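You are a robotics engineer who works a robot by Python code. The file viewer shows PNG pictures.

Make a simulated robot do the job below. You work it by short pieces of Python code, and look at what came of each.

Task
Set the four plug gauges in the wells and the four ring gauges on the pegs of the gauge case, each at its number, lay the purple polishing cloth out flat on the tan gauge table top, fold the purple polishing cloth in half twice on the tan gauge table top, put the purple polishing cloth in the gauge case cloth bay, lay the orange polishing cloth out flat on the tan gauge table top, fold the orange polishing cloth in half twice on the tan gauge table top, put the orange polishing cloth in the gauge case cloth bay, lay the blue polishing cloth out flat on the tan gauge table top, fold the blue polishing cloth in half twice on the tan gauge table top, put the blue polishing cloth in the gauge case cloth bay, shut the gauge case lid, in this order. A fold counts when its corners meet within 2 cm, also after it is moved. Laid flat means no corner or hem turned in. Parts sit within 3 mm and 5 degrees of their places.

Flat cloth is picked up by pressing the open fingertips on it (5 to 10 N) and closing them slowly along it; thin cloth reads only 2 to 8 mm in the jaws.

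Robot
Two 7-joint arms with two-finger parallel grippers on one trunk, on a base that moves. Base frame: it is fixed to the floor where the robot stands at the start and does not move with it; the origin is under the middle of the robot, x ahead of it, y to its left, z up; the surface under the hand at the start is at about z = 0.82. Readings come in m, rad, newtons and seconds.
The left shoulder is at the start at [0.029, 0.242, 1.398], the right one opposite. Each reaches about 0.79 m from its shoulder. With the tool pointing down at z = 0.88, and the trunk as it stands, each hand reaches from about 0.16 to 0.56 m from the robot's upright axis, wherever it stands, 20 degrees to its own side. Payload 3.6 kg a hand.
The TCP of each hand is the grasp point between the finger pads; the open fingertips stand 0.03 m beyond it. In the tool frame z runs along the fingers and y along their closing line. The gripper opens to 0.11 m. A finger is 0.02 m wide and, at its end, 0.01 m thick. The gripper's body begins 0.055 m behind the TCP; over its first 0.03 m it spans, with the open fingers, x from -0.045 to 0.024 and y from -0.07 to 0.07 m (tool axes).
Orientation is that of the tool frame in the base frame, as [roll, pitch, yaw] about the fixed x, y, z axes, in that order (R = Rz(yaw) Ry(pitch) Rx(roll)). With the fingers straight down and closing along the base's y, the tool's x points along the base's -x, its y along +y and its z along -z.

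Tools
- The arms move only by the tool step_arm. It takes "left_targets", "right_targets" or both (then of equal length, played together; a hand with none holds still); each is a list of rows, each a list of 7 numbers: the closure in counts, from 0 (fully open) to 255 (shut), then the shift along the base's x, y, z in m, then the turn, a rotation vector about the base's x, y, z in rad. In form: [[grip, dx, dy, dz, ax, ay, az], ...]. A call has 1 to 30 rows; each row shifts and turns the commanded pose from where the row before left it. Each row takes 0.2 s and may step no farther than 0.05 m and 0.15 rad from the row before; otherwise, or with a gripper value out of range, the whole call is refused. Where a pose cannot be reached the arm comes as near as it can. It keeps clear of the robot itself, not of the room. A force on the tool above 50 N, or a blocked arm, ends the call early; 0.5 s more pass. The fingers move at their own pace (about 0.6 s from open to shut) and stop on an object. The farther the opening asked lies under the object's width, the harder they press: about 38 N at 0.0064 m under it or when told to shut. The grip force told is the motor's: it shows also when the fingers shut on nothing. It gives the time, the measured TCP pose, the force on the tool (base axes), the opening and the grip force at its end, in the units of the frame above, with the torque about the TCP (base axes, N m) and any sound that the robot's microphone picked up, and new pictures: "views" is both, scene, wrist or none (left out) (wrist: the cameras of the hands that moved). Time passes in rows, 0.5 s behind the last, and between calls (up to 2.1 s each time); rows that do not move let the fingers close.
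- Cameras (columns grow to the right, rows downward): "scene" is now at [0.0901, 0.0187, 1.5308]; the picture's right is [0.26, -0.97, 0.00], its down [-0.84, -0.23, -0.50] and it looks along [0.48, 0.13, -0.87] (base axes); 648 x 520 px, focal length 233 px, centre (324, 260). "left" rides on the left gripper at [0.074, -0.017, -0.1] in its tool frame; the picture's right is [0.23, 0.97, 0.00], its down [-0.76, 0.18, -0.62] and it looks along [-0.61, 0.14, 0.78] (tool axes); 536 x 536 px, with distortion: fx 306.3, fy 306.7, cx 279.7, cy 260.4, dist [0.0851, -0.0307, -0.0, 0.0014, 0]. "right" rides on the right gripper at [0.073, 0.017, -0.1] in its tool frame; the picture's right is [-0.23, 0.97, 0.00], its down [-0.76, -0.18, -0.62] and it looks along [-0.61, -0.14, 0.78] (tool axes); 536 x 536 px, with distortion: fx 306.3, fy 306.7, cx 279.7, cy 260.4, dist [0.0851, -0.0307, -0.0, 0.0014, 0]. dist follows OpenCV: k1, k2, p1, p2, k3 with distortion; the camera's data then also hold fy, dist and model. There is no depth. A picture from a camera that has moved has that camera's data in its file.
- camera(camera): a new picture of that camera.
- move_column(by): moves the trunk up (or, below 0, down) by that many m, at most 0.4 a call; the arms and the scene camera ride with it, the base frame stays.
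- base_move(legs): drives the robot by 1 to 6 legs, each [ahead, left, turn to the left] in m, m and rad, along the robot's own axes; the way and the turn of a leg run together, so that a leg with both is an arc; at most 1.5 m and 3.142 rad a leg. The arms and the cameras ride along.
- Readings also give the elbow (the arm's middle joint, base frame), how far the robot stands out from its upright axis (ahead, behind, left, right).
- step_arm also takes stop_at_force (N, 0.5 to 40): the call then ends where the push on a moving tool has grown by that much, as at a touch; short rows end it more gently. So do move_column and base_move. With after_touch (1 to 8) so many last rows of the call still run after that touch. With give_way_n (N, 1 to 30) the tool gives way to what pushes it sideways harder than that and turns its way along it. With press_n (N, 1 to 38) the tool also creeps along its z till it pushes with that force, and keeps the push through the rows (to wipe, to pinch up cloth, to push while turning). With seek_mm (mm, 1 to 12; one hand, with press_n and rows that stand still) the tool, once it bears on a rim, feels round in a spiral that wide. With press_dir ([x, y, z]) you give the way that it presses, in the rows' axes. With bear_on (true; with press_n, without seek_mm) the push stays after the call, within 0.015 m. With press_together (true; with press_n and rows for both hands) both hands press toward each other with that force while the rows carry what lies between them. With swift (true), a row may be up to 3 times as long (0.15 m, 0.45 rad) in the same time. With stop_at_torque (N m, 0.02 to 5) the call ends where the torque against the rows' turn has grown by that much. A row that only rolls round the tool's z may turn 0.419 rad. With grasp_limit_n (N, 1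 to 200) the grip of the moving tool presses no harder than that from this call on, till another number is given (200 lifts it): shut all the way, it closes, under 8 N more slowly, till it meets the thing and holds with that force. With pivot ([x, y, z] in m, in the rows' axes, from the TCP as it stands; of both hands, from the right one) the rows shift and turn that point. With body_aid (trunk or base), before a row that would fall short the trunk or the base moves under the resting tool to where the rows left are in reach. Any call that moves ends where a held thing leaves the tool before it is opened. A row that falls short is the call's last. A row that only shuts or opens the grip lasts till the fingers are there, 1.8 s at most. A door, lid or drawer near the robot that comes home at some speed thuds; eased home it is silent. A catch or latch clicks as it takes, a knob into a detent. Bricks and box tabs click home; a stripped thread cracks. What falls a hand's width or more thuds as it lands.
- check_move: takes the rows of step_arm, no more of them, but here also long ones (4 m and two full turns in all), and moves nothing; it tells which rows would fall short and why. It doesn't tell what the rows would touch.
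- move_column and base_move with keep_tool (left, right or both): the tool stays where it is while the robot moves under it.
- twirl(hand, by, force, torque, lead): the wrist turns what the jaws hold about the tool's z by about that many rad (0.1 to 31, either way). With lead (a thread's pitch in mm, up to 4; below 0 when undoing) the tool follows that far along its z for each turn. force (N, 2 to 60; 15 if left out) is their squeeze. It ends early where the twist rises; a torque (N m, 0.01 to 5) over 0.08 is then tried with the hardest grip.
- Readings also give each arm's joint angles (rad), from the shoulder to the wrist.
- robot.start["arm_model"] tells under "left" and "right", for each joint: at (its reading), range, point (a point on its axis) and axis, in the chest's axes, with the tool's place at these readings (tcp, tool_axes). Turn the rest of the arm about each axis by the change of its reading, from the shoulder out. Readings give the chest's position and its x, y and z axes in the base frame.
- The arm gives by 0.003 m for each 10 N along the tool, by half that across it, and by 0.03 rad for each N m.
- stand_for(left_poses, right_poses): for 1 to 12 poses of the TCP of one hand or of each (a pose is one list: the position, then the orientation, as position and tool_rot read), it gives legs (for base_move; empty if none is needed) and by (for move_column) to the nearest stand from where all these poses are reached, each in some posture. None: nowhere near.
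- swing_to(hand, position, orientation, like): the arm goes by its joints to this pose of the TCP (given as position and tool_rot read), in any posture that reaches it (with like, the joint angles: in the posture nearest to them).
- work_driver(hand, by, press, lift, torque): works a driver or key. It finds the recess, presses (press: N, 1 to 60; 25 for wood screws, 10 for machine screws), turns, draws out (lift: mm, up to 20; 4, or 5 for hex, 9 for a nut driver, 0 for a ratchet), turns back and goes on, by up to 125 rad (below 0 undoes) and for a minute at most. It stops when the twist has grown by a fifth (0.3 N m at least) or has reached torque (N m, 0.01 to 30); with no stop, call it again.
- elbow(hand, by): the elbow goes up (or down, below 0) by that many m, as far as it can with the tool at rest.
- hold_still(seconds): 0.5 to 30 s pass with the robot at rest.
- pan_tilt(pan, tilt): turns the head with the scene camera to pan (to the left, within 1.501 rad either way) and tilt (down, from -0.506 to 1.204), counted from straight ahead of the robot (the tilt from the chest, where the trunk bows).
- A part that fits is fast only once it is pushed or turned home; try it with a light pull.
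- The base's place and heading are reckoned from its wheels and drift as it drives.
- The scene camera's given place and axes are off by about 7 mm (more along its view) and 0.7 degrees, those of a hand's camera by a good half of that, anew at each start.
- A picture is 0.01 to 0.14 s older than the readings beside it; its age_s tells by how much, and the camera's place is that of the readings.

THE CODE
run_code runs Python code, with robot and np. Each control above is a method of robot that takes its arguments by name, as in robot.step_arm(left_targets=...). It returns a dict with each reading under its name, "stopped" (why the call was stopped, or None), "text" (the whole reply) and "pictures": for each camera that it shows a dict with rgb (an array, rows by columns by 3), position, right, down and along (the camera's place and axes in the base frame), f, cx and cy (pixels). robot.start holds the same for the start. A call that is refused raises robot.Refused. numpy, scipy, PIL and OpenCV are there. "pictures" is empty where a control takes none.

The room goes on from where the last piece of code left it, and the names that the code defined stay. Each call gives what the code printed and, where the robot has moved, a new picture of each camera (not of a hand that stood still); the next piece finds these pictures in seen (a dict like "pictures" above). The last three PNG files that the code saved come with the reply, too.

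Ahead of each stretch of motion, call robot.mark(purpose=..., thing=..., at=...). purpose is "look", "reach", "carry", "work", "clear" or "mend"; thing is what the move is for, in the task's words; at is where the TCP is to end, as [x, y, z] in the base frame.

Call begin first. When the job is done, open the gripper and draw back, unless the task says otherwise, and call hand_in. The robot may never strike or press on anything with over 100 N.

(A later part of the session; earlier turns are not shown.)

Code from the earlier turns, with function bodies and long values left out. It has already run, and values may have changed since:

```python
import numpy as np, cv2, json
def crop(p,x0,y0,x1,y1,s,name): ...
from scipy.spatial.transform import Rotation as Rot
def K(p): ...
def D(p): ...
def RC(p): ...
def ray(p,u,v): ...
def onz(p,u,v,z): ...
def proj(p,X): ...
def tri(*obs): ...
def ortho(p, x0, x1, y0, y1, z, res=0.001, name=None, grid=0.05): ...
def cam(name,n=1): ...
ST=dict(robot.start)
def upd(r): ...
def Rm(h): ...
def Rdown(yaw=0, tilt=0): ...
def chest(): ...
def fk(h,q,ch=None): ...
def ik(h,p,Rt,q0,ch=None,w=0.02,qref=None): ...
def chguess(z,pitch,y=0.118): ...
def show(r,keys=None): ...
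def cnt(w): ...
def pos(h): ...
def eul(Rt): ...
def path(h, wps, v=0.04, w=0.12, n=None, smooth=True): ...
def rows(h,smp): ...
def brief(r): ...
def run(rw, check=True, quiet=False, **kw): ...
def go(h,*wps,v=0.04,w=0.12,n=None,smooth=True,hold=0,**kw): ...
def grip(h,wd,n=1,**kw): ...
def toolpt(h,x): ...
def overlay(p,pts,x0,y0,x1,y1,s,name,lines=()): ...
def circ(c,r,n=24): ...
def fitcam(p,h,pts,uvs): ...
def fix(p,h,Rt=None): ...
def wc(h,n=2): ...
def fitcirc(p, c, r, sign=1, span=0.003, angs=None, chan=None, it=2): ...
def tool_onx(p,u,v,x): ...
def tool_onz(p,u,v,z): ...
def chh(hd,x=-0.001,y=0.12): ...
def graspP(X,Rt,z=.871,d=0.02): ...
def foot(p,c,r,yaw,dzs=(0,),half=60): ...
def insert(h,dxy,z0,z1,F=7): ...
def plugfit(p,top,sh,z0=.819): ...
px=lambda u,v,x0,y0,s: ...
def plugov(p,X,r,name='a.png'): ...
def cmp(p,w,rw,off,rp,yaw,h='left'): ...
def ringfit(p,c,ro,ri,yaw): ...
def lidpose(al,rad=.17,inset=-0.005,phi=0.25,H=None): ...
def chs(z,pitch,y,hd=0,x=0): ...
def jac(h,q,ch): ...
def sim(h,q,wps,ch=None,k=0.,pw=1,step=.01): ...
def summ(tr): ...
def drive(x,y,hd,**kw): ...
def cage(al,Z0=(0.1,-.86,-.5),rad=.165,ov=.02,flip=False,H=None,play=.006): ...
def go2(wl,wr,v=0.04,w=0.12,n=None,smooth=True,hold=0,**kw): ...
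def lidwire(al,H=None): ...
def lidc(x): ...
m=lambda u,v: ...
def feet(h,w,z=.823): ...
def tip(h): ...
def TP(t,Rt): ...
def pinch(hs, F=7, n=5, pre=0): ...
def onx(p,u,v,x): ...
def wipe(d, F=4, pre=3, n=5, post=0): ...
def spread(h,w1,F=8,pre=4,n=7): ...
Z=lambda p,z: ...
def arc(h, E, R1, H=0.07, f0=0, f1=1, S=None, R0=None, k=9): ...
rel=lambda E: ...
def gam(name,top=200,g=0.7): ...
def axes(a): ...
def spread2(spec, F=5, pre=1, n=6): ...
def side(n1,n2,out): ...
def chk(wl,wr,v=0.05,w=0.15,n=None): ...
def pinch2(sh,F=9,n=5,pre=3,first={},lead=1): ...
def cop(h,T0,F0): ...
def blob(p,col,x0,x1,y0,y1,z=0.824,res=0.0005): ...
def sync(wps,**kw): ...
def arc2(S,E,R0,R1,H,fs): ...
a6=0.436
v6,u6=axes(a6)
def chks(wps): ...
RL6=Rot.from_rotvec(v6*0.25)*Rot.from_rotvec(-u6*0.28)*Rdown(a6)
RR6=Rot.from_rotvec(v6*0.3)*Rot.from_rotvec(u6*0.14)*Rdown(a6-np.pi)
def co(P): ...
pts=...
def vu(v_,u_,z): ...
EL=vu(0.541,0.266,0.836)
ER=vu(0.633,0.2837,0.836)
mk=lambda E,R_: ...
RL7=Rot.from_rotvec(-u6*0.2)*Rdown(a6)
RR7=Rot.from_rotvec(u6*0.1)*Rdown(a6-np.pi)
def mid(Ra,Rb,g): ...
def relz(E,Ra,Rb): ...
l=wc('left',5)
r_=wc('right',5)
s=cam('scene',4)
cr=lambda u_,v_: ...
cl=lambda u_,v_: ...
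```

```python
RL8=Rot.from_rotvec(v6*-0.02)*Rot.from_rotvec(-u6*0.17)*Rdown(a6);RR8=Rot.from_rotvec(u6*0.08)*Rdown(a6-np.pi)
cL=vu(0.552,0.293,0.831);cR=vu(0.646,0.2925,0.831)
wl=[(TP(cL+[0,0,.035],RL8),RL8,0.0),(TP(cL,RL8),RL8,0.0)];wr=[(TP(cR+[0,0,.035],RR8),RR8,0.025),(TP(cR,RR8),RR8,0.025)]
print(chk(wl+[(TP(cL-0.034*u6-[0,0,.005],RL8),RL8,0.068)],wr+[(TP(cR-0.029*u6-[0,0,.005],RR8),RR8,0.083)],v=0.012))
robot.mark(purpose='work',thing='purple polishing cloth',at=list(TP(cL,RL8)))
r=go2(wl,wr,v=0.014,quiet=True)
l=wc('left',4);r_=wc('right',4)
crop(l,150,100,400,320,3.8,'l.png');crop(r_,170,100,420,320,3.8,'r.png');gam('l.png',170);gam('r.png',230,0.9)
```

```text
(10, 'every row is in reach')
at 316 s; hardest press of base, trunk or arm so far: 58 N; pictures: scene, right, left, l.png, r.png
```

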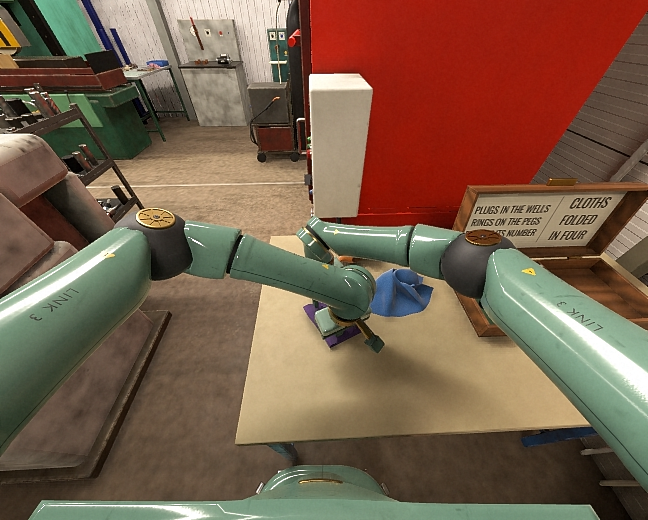

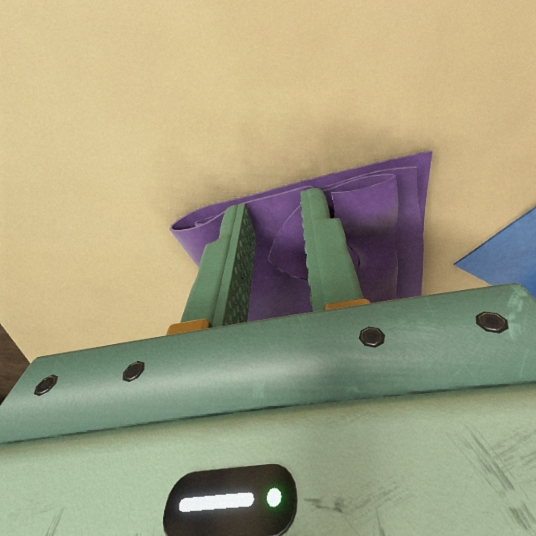

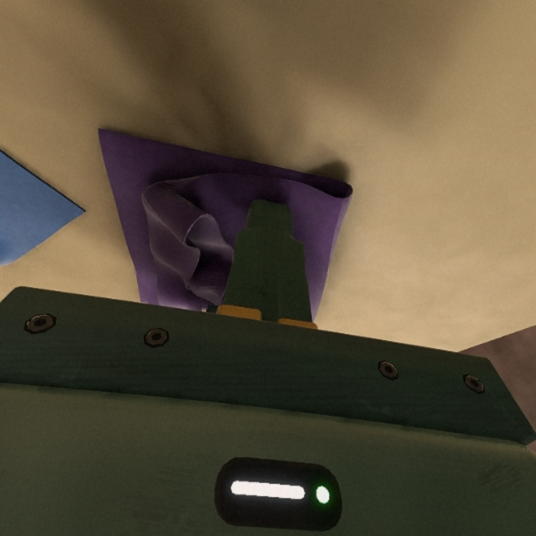

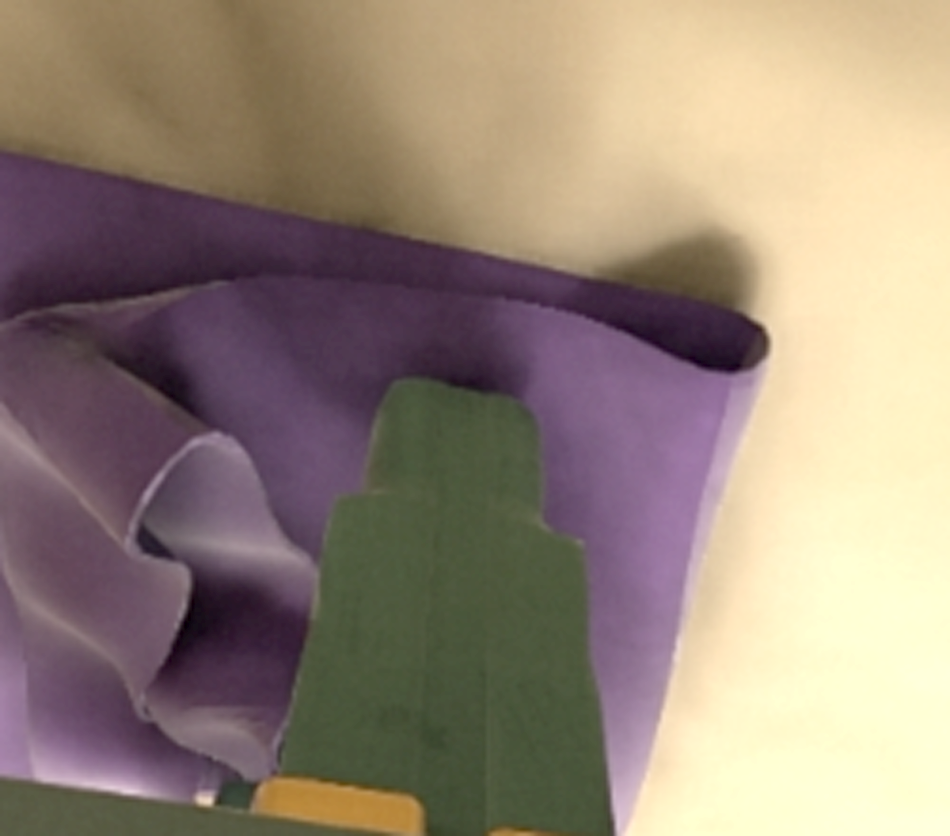

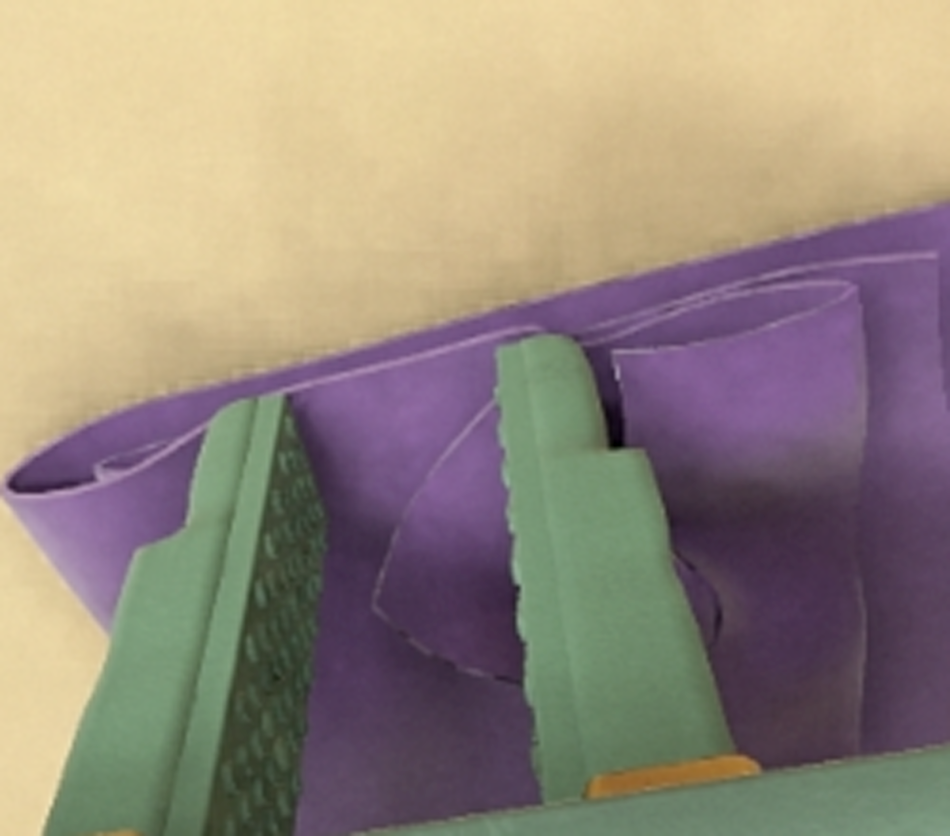

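```python
r=spread2({'left':(0.07,-0.035*u6),'right':(0.083,-0.029*u6)},F=3.5,pre=3,n=10)
l=wc('left',4);r_=wc('right',4)
crop(l,110,100,420,320,3.1,'l.png');crop(r_,120,100,450,320,3,'r.png');gam('l.png',170);gam('r.png',230,0.9)
```

```text
t 318.7
 left p [0.3867, 0.4663, 0.8565] rot [-3.127, 0.174, -2.703] F [0.0, 0.7, 3.9] w 0.0702 gf 0.1 elbow [0.32 0.72 1.16] q [ 1.6 -0.1 -2.   1.4  1.7 -1.5  2.5]
 right p [0.4757, 0.513, 0.8573] rot [-3.136, 0.08, 0.436] F [-0.1, 1.2, 3.5] w 0.0835 gf 0.1 elbow [0.32 0.3  1.14] q [ 1.5  0.1 -1.8  1.  -2.1  1.6  0.1]
 >> left joints allow a turn about the tool's z of: [5.411, -0.524]
 >> right joints allow a turn about the tool's z of: [0.698, -3.142]
at 319 s; hardest press of base, trunk or arm so far: 58 N; pictures: scene, right, left, l.png, r.png
```

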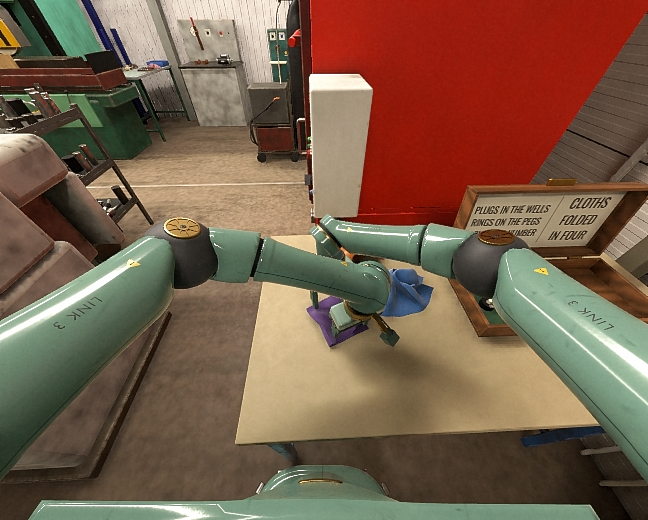

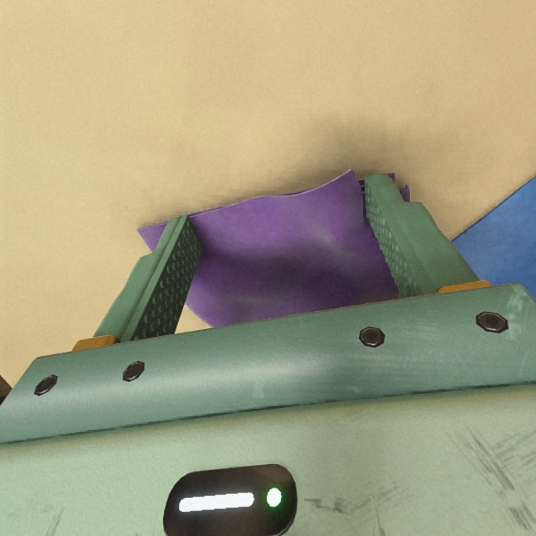

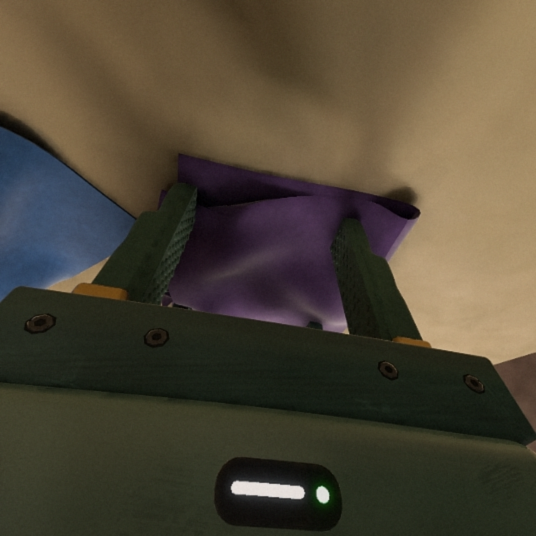

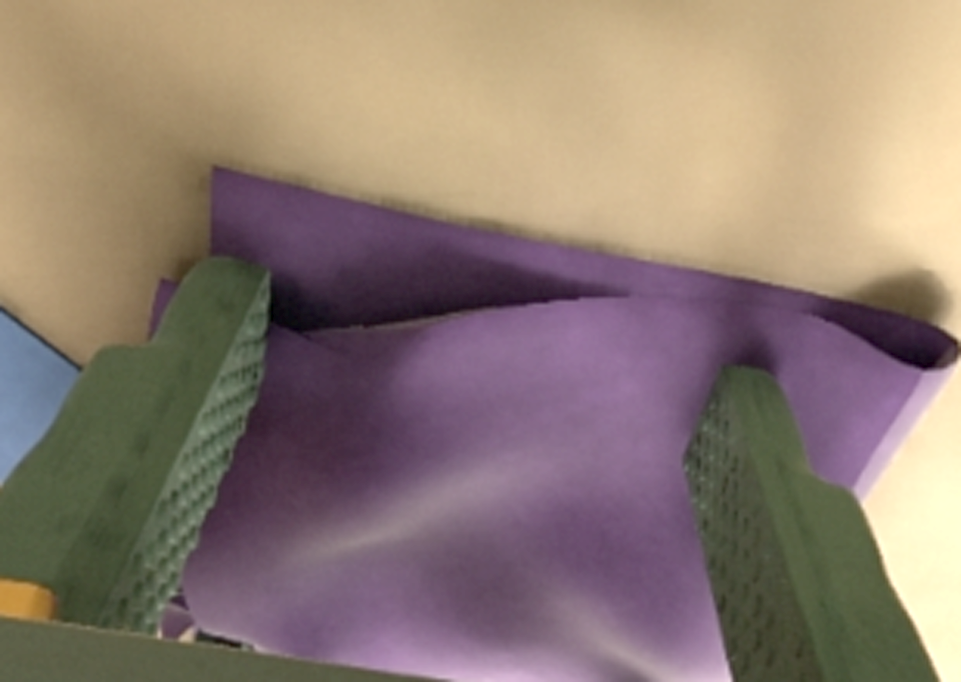

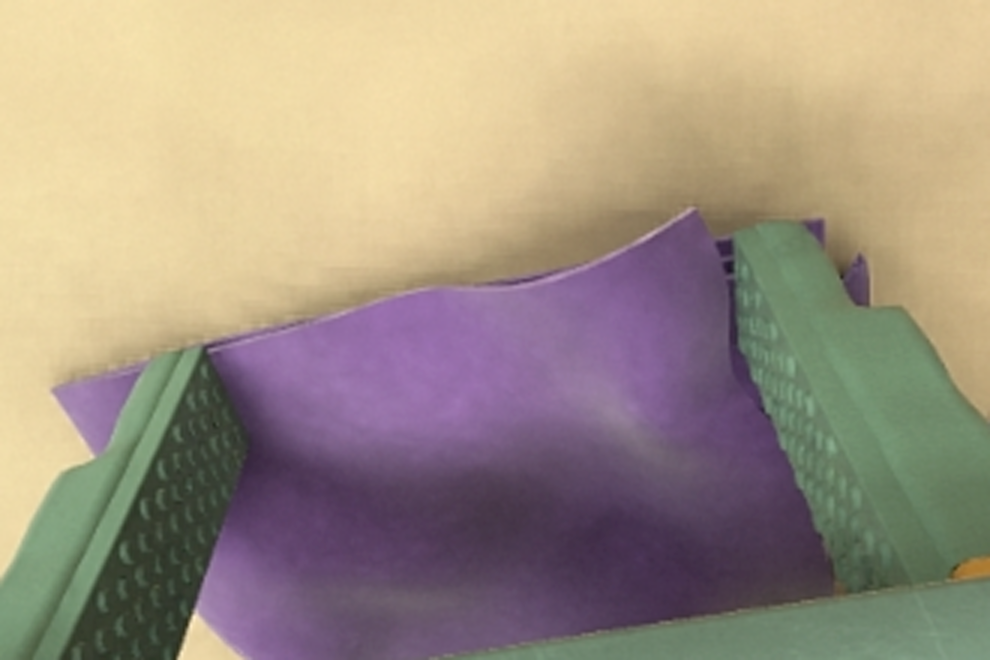

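```python
robot.mark(purpose='clear',thing='purple polishing cloth',at=[0.33,0.70,0.97])
wl=[(pos('left')+[-0.004,0,.03],RL8,0.07),([0.33,0.52,0.94],Rdown(0.2),0.05),([0.30,0.68,0.97],Rdown(-0.5),0.04),([0.30,0.76,0.98],Rdown(-0.9),0.04)]
wr=[(pos('right')+[0.002,0,.025],RR8,0.083),(vu(0.62,0.28,0.925),Rdown(a6-np.pi),0.06)]
r=go2(wl,wr,v=0.04,hold=2)
r_=wc('right',6);s=cam('scene',5)
crop(r_,150,60,420,300,3.6,'r.png');gam('r.png',230,0.9)
ortho(s,0.28,0.55,0.38,0.68,0.826,0.0003,'s.png');ortho(r_,0.32,0.53,0.40,0.62,0.826,0.00022,'o.png',0.02)
```

```text
t 322.1
 left p [0.3012, 0.76, 0.9785] rot [-3.134, -0.004, 2.243] F [0.1, 0.5, 0.1] w 0.0395 gf 0.1 elbow [0.2  1.03 1.21] q [ 1.7  1.  -1.8  2.3  2.  -1.7  1. ]
 right p [0.4441, 0.5152, 0.9238] rot [3.131, 0.002, 0.436] F [0.2, 0.0, 0.2] w 0.0614 gf 0.1 elbow [0.33 0.26 1.18] q [ 1.6  0.2 -1.8  1.4 -2.1  1.6  0.3]
 >> left joints allow a turn about the tool's z of: [4.538, -2.094]
 >> right joints allow a turn about the tool's z of: [2.967, -3.316]
at 322 s; hardest press of base, trunk or arm so far: 58 N; pictures: scene, right, left, r.png, s.png, o.png
```

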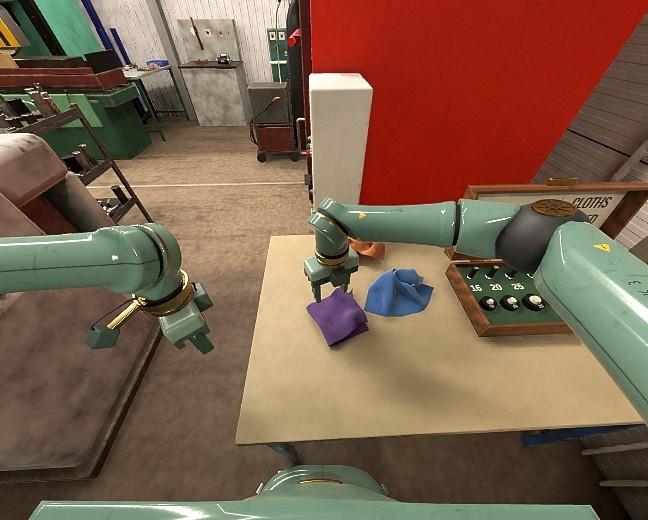

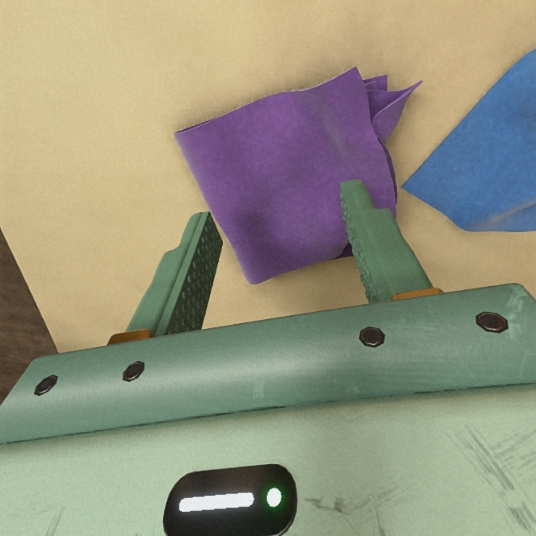

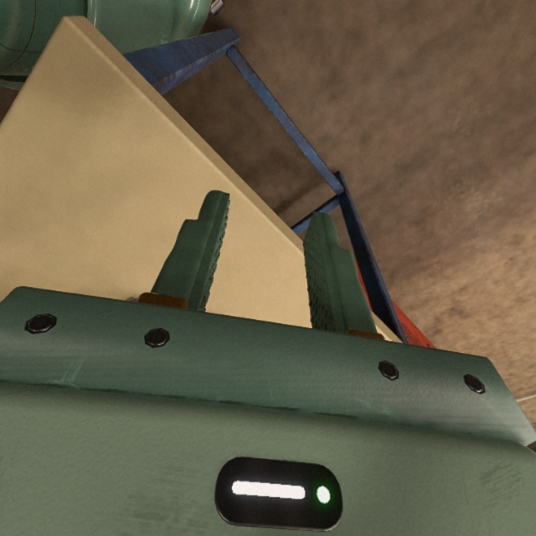

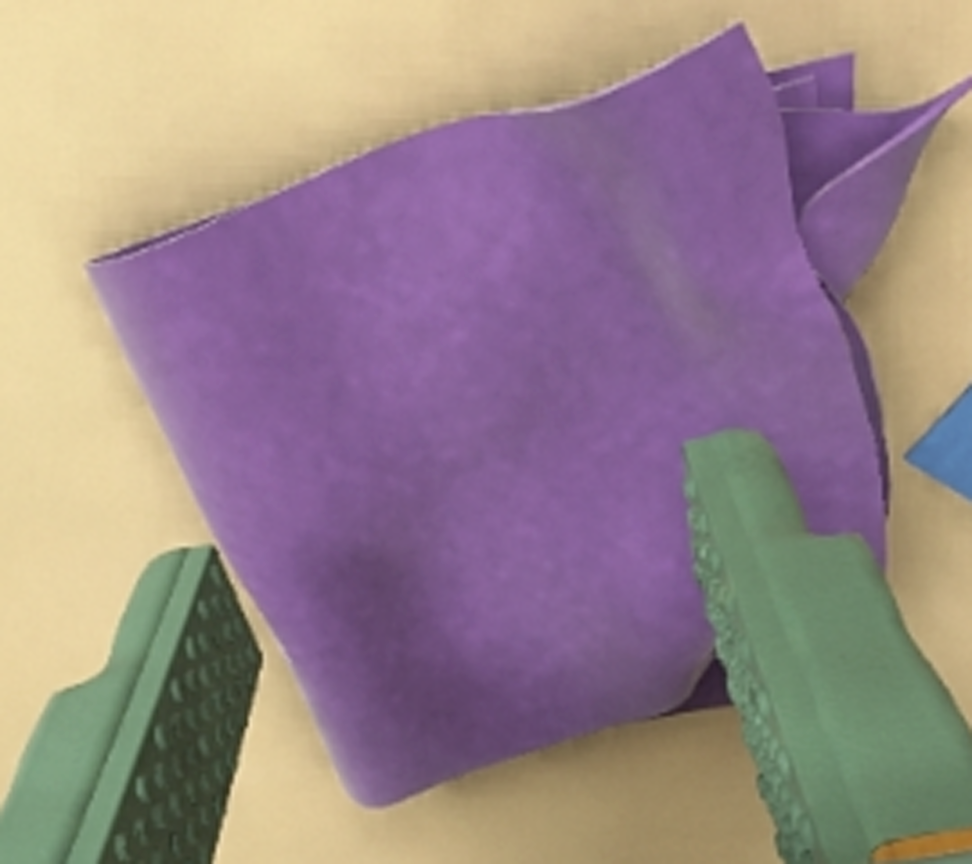

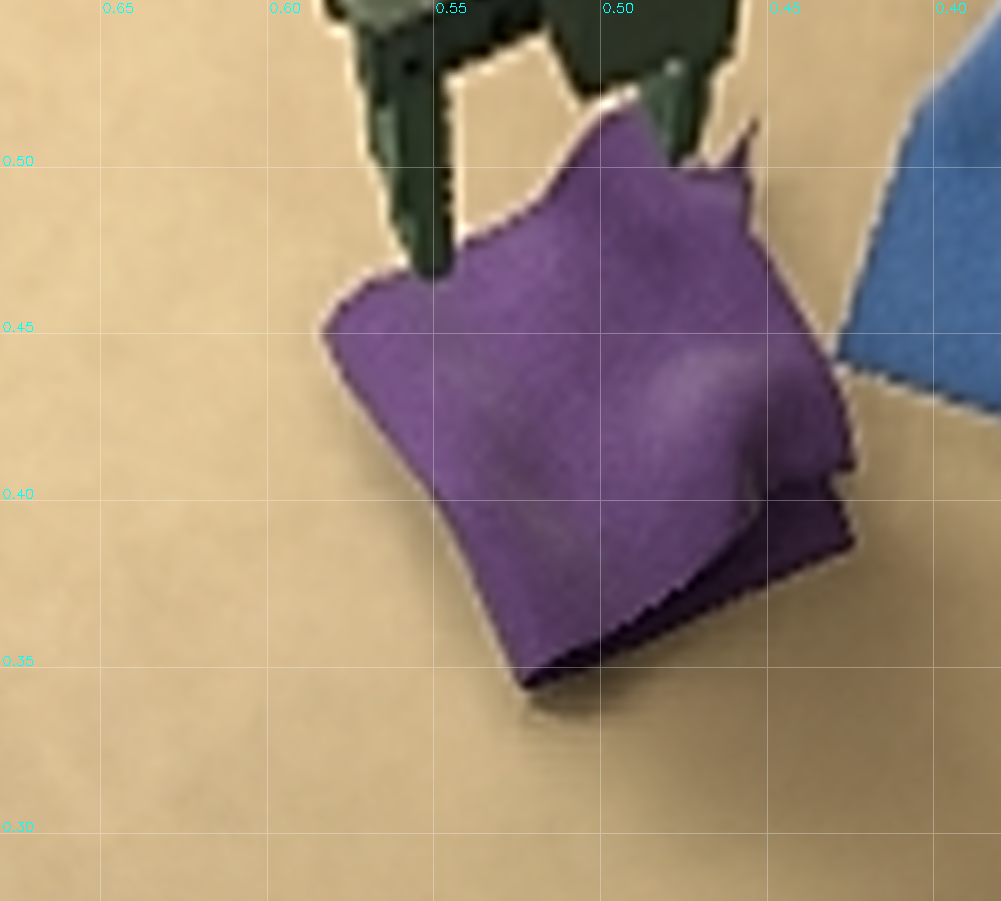

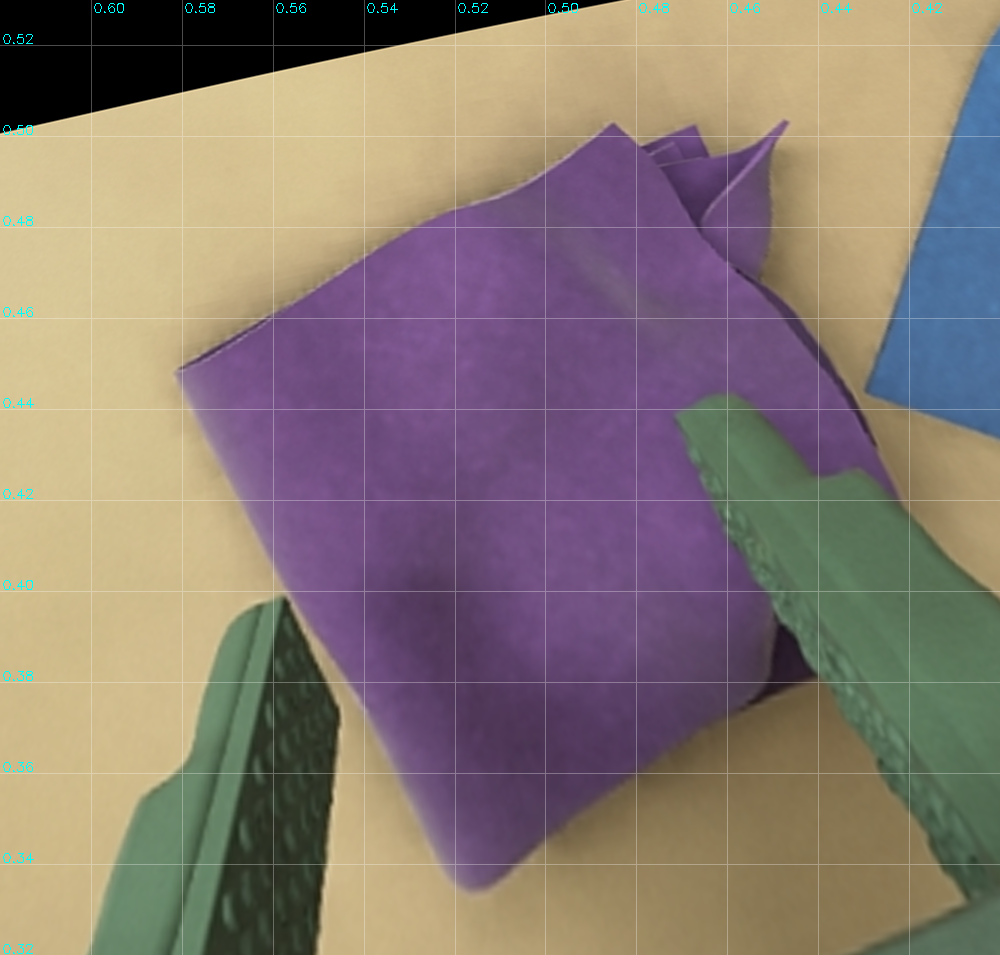

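```python
sp=lambda x,y,z=0.826:(s,*proj(s,np.array([[x,y,z]]))[0])
cr=lambda u_,v_:(r_,*px(u_,v_,150,60,3.6))
for k,a_,b_ in [('L4',(r_,357,66.5),(0.5205,0.4895)),('L3',(r_,422.5,80.5),(0.5145,0.4535)),('spine far',(r_,174.5,133),(0.451,0.584))]:
    P,e=tri(a_,sp(*b_));print(k,P.round(4),co(P),e)
for k,a_,z in [('L1',(853,53),.822),('L2',(814,77),.824)]: P=onz(*cr(*a_),z);print(k,P.round(4),co(P))
for k,p_ in [('near moved',(0.409,0.423)),('near fixed',(0.386,0.424)),('apex',(0.343,0.523))]: print(k,co(np.array([*p_,0])))
crop(r_,330,50,440,160,9,'r.png');gam('r.png',230,0.9);crop(s,295,275,385,360,11,'s.png');gam('s.png',200,0.8)
```

```text
L4 [0.5043 0.4904 0.8474] [0.6643 0.2315] [0.0009, 0.0009]
L3 [0.5042 0.4544 0.8406] [0.6489 0.199 ] [0.0014, 0.0014]
spine far [0.4493 0.5821 0.828 ] [0.6531 0.3379] [0.0017, 0.0017]
L1 [0.5023 0.4659 0.822 ] [0.652  0.2102]
L2 [0.4984 0.4711 0.824 ] [0.6507 0.2165]
near moved [0.5494 0.2107]
near fixed [0.529  0.2213]
apex [0.5318 0.3292]
at 322 s; hardest press of base, trunk or arm so far: 58 N; pictures: r.png, s.png
```

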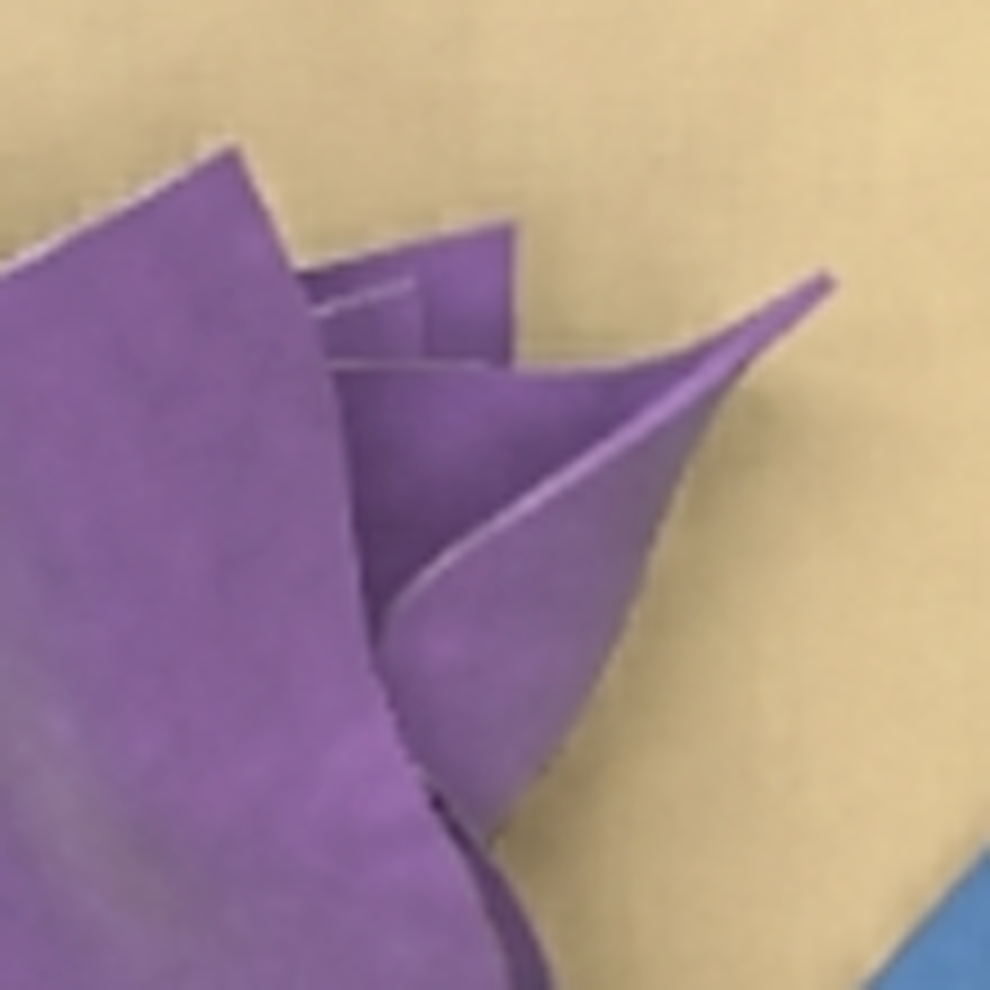

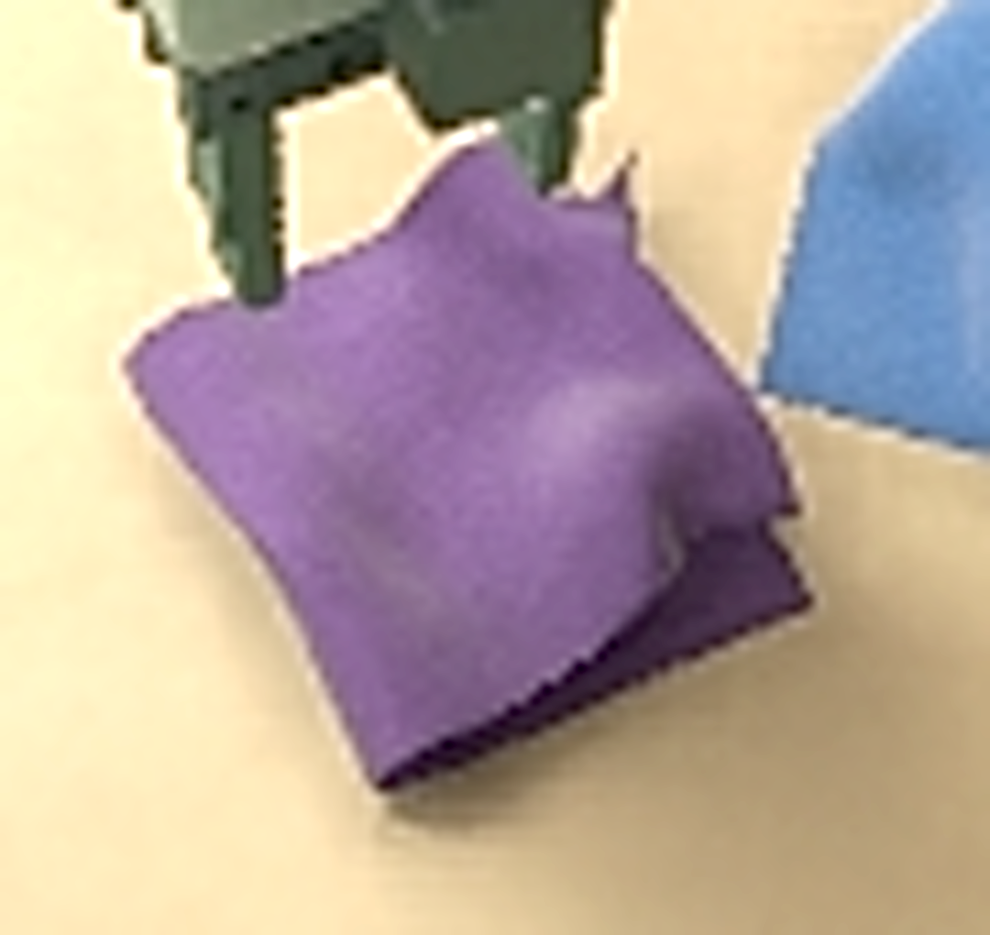

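```python
RL9=Rot.from_rotvec(-u6*0.05)*Rdown(a6);RR9=Rot.from_rotvec(u6*0.15)*Rdown(a6-np.pi)
robot.mark(purpose='mend',thing='purple polishing cloth',at=list(vu(0.54,0.255,0.895)))
r=go2([([0.31,0.60,0.95],Rdown(-0.3),0.05),(vu(0.535,0.255,0.897),RL9,0.06)],[(vu(0.66,0.26,0.925),RR9,0.06),(vu(0.675,0.245,0.91),RR9,0.07)],v=0.045,quiet=True)
l=wc('left',6);r_=wc('right',6)
crop(l,140,90,400,310,3.7,'l.png');gam('l.png',170);crop(r_,150,120,420,320,3.6,'r.png');gam('r.png',230,0.9)
```

```text
at 325 s; hardest press of base, trunk or arm so far: 58 N; pictures: scene, right, left, l.png, r.png
```

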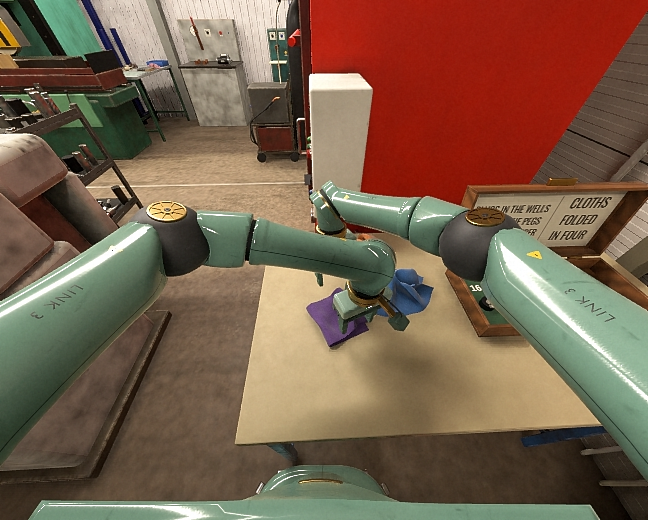

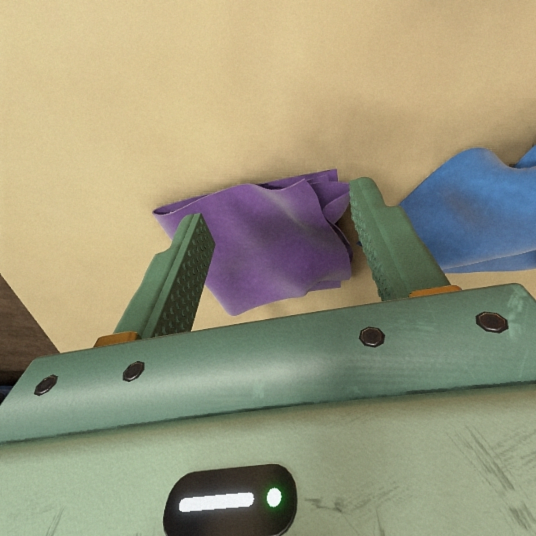

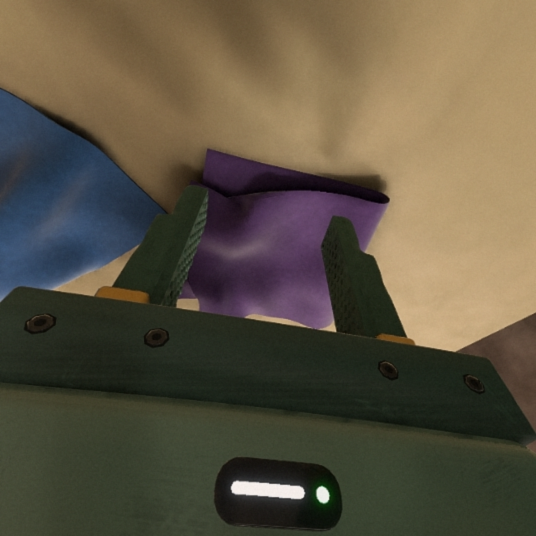

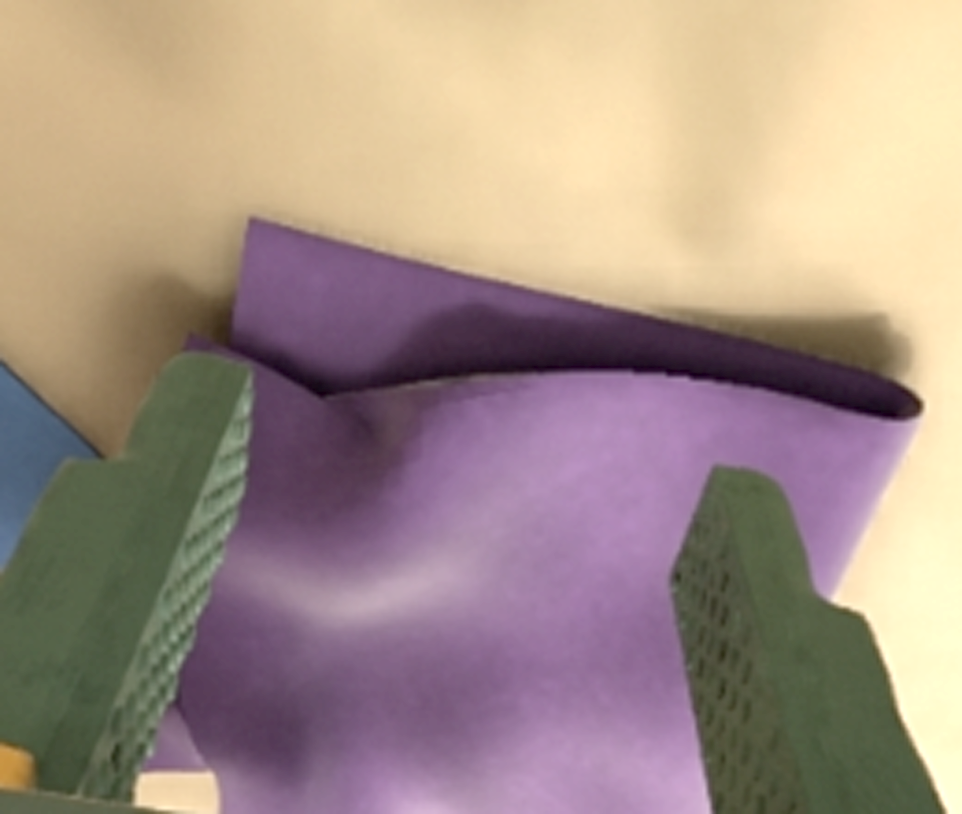

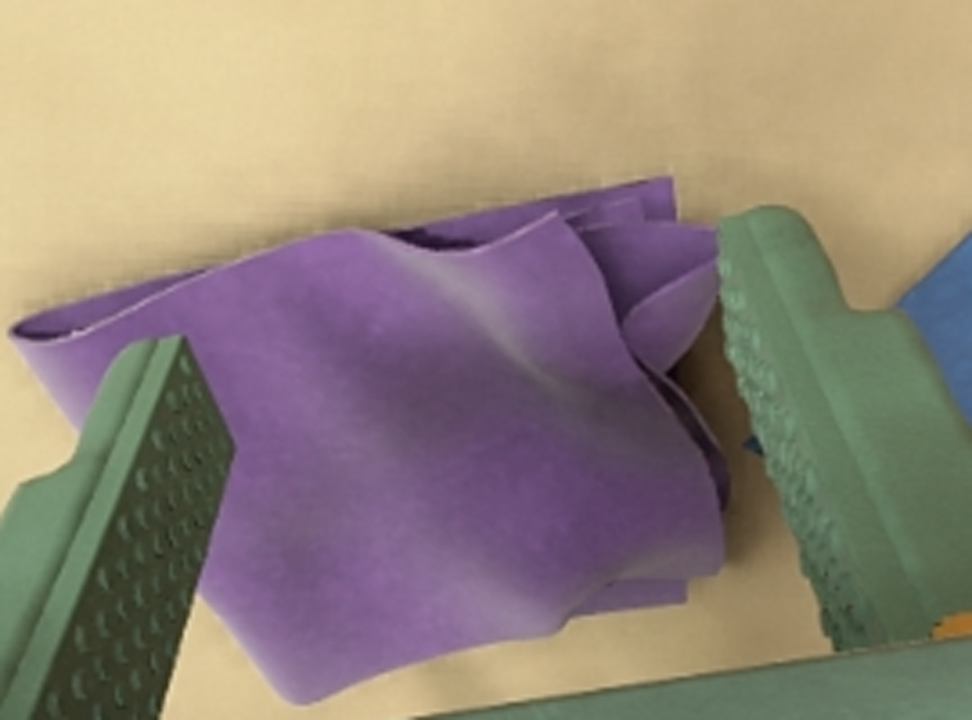

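```python
cl=lambda u_,v_:(l,*px(u_,v_,140,90,3.7));cr=lambda u_,v_:(r_,*px(u_,v_,150,120,3.6))
for k,a_,b_ in [('moved near',(188,333),(720,574)),('fixed near',(250,217),(686,603)),('kink',(325,398),(558,632)),('apex',(921,412),(303,705))]:
    P,e=tri(cl(*a_),cr(*b_));print(k,co(P),P[2].round(4),e)
s=cam('scene',4)
for k,a_,z in [('L1',(671,177),.822),('L2',(640,198),.824),('spine far',(10,332),.827),('inner fold',(72,333),.826)]: print(k,co(onz(*cr(*a_),z)))
print('L4',tri(cr(556,212),sp(0.5205,0.4895)))
crop(r_,280,150,380,290,7,'r.png');gam('r.png',200,0.8)
```

```text
moved near [0.5464 0.2096] 0.8289 [0.0006, 0.0006]
fixed near [0.5284 0.2175] 0.8225 [0.0014, 0.0014]
kink [0.547  0.2413] 0.8396 [0.0094, 0.0094]
apex [0.5284 0.3227] 0.8357 [0.0006, 0.0006]
L1 [0.6522 0.2114]
L2 [0.6507 0.2173]
spine far [0.6525 0.3378]
inner fold [0.6489 0.3274]
L4 (array([0.5053, 0.4911, 0.8457]), [0.0001, 0.0001])
at 325 s; hardest press of base, trunk or arm so far: 58 N; pictures: r.png
```

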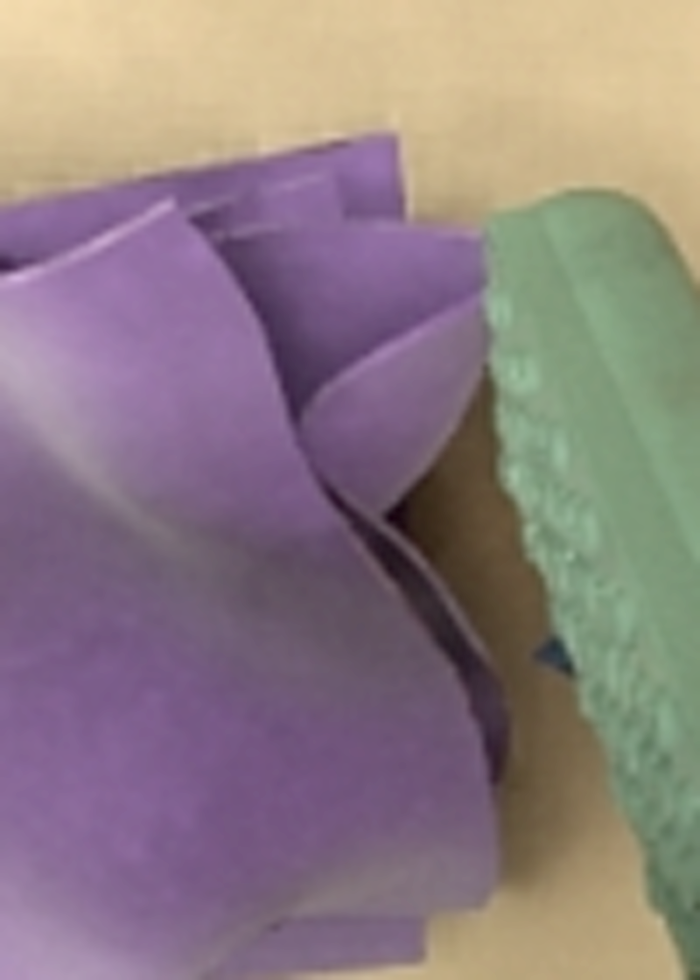

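```python
a7=a6-0.12;v7,u7=axes(a7)
RL10=Rot.from_rotvec(v7*0.035)*Rdown(a7)
c=vu(0.536,0.261,0.83)
robot.mark(purpose='mend',thing='purple polishing cloth',at=list(TP(c,RL10)))
r=go('left',(TP(c+[0,0,.015],RL10),RL10,0.055),(TP(c,RL10),RL10,0.055),v=0.015,quiet=True)
T0=np.array(ST['left_torque']);F0=np.array(ST['left_ft_force'])
r=spread2({'left':(0.080,0.0125*u7)},F=6,pre=4,n=6);print(cop('left',T0,F0))
l=wc('left',5);r_=wc('right',5)
crop(l,120,110,420,320,3.2,'l.png');gam('l.png',170);crop(r_,130,120,420,340,3.3,'r.png');gam('r.png',230,0.9)
```

```text
t 328.9
 left p [0.3721, 0.4727, 0.8554] rot [3.114, -0.002, -2.833] F [0.2, -1.1, 5.7] w 0.0796 gf 0.1 elbow [0.32 0.73 1.15] q [ 1.5 -0.  -1.9  1.4  1.9 -1.5  2.2]
 right p [0.5085, 0.5068, 0.9106] rot [-3.134, 0.148, 0.436] F [0.2, 0.2, 0.1] w 0.0699 gf 0.0 elbow [0.32 0.33 1.17] q [ 1.6 -0.  -1.8  0.8 -2.   1.7 -0.2]
 >> left joints allow a turn about the tool's z of: [5.236, -1.222]
(array([-0.0334, -0.0263]), array([ 0.6, -1. , -5.7]))
at 329 s; hardest press of base, trunk or arm so far: 58 N; pictures: scene, left, l.png, r.png
```

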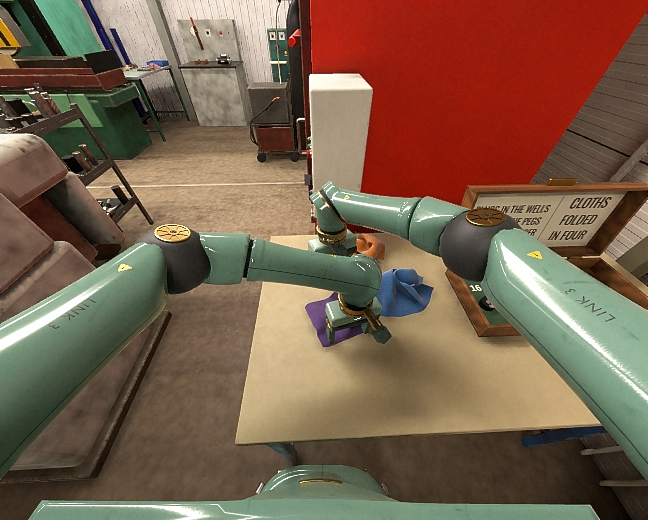

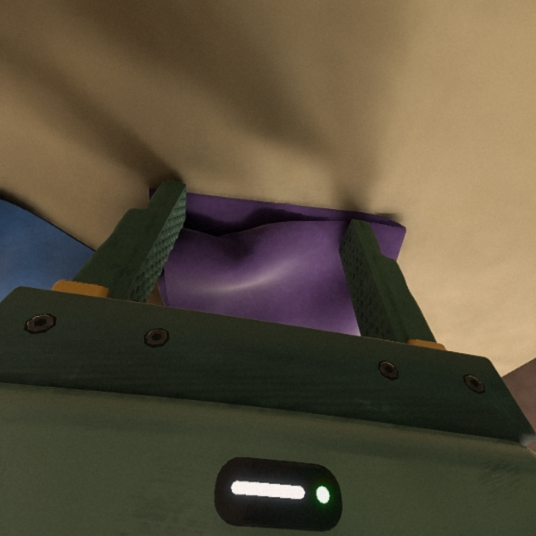

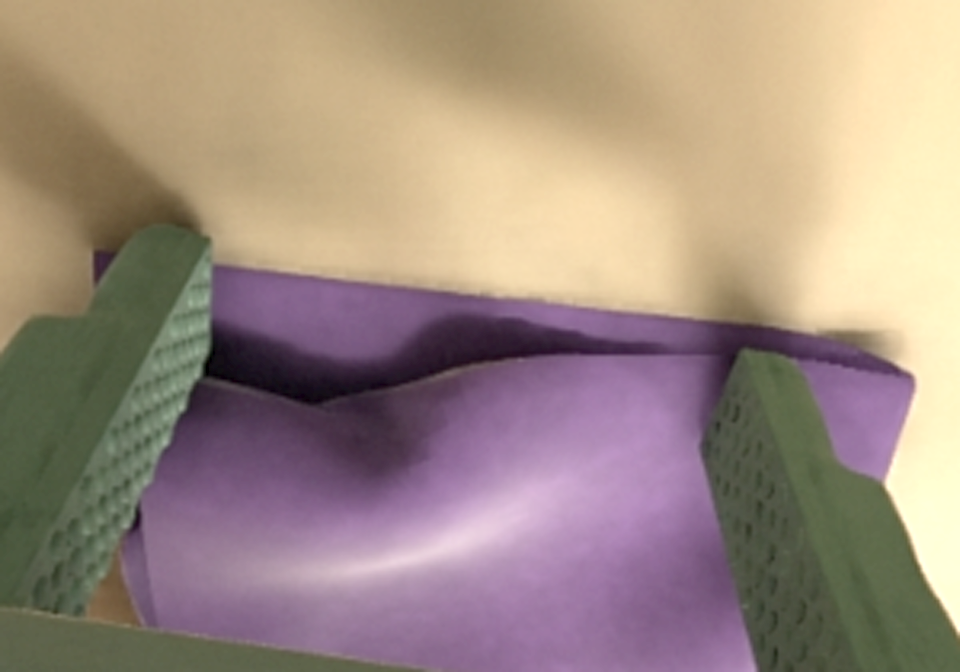

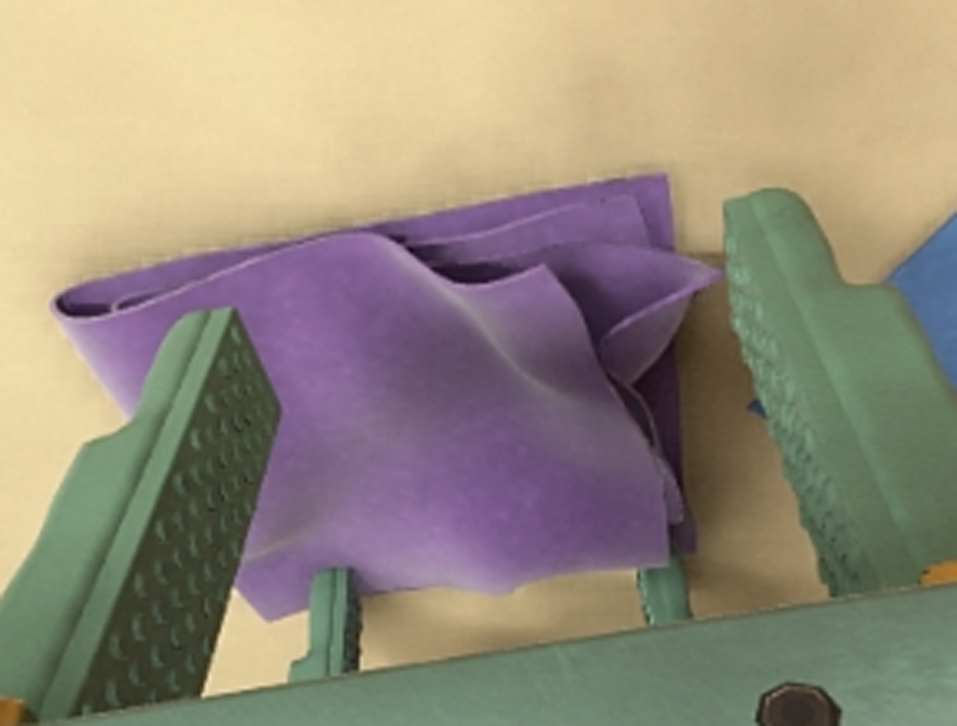

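```python
cr=lambda u_,v_:(r_,*px(u_,v_,130,120,3.3));cl=lambda u_,v_:(l,*px(u_,v_,120,110,3.2))
for k,a_,zs in [('L1',(667,174),[.822]),('L2',(636,195),[.824]),('L3',(724,273),[.83,.84,.85]),('L4',(543,264),[.835,.846,.855]),('spine far',(51,303),[.827]),('inner fold',(112,308),[.826]),('fixed near',(694,552),[.823]),('L4 crest',(360,233),[.83,.84])]:
    print(k,[(z,co(onz(*cr(*a_),z))) for z in zs])
for k,a_,b_ in [('apex',(915,380),(268,620)),('kink',(322,404),(510,593))]:
    P,e=tri(cl(*a_),cr(*b_));print(k,co(P),P[2].round(4),e)
print(r_['position'],co(r_['position']))
s=cam('scene',4);crop(s,295,275,385,360,11,'s.png');gam('s.png',200,0.8)
```

```text
L1 [(0.822, array([0.6499, 0.2139]))]
L2 [(0.824, array([0.6481, 0.2204]))]
L3 [(0.83, array([0.6296, 0.2055])), (0.84, array([0.6375, 0.2067])), (0.85, array([0.6454, 0.208 ]))]
L4 [(0.835, array([0.6446, 0.2403])), (0.846, array([0.6525, 0.2394])), (0.855, array([0.659 , 0.2387]))]
spine far [(0.827, array([0.6535, 0.3417]))]
inner fold [(0.826, array([0.6488, 0.331 ]))]
fixed near [(0.823, array([0.5296, 0.2187]))]
L4 crest [(0.83, array([0.6567, 0.2739])), (0.84, array([0.663 , 0.2711]))]
apex [0.5359 0.3416] 0.8271 [0.001, 0.001]
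kink [0.5421 0.2594] 0.8377 [0.0098, 0.0098]
[0.595  0.528  0.9985] [0.7623 0.2273]
at 329 s; hardest press of base, trunk or arm so far: 58 N; pictures: s.png
```

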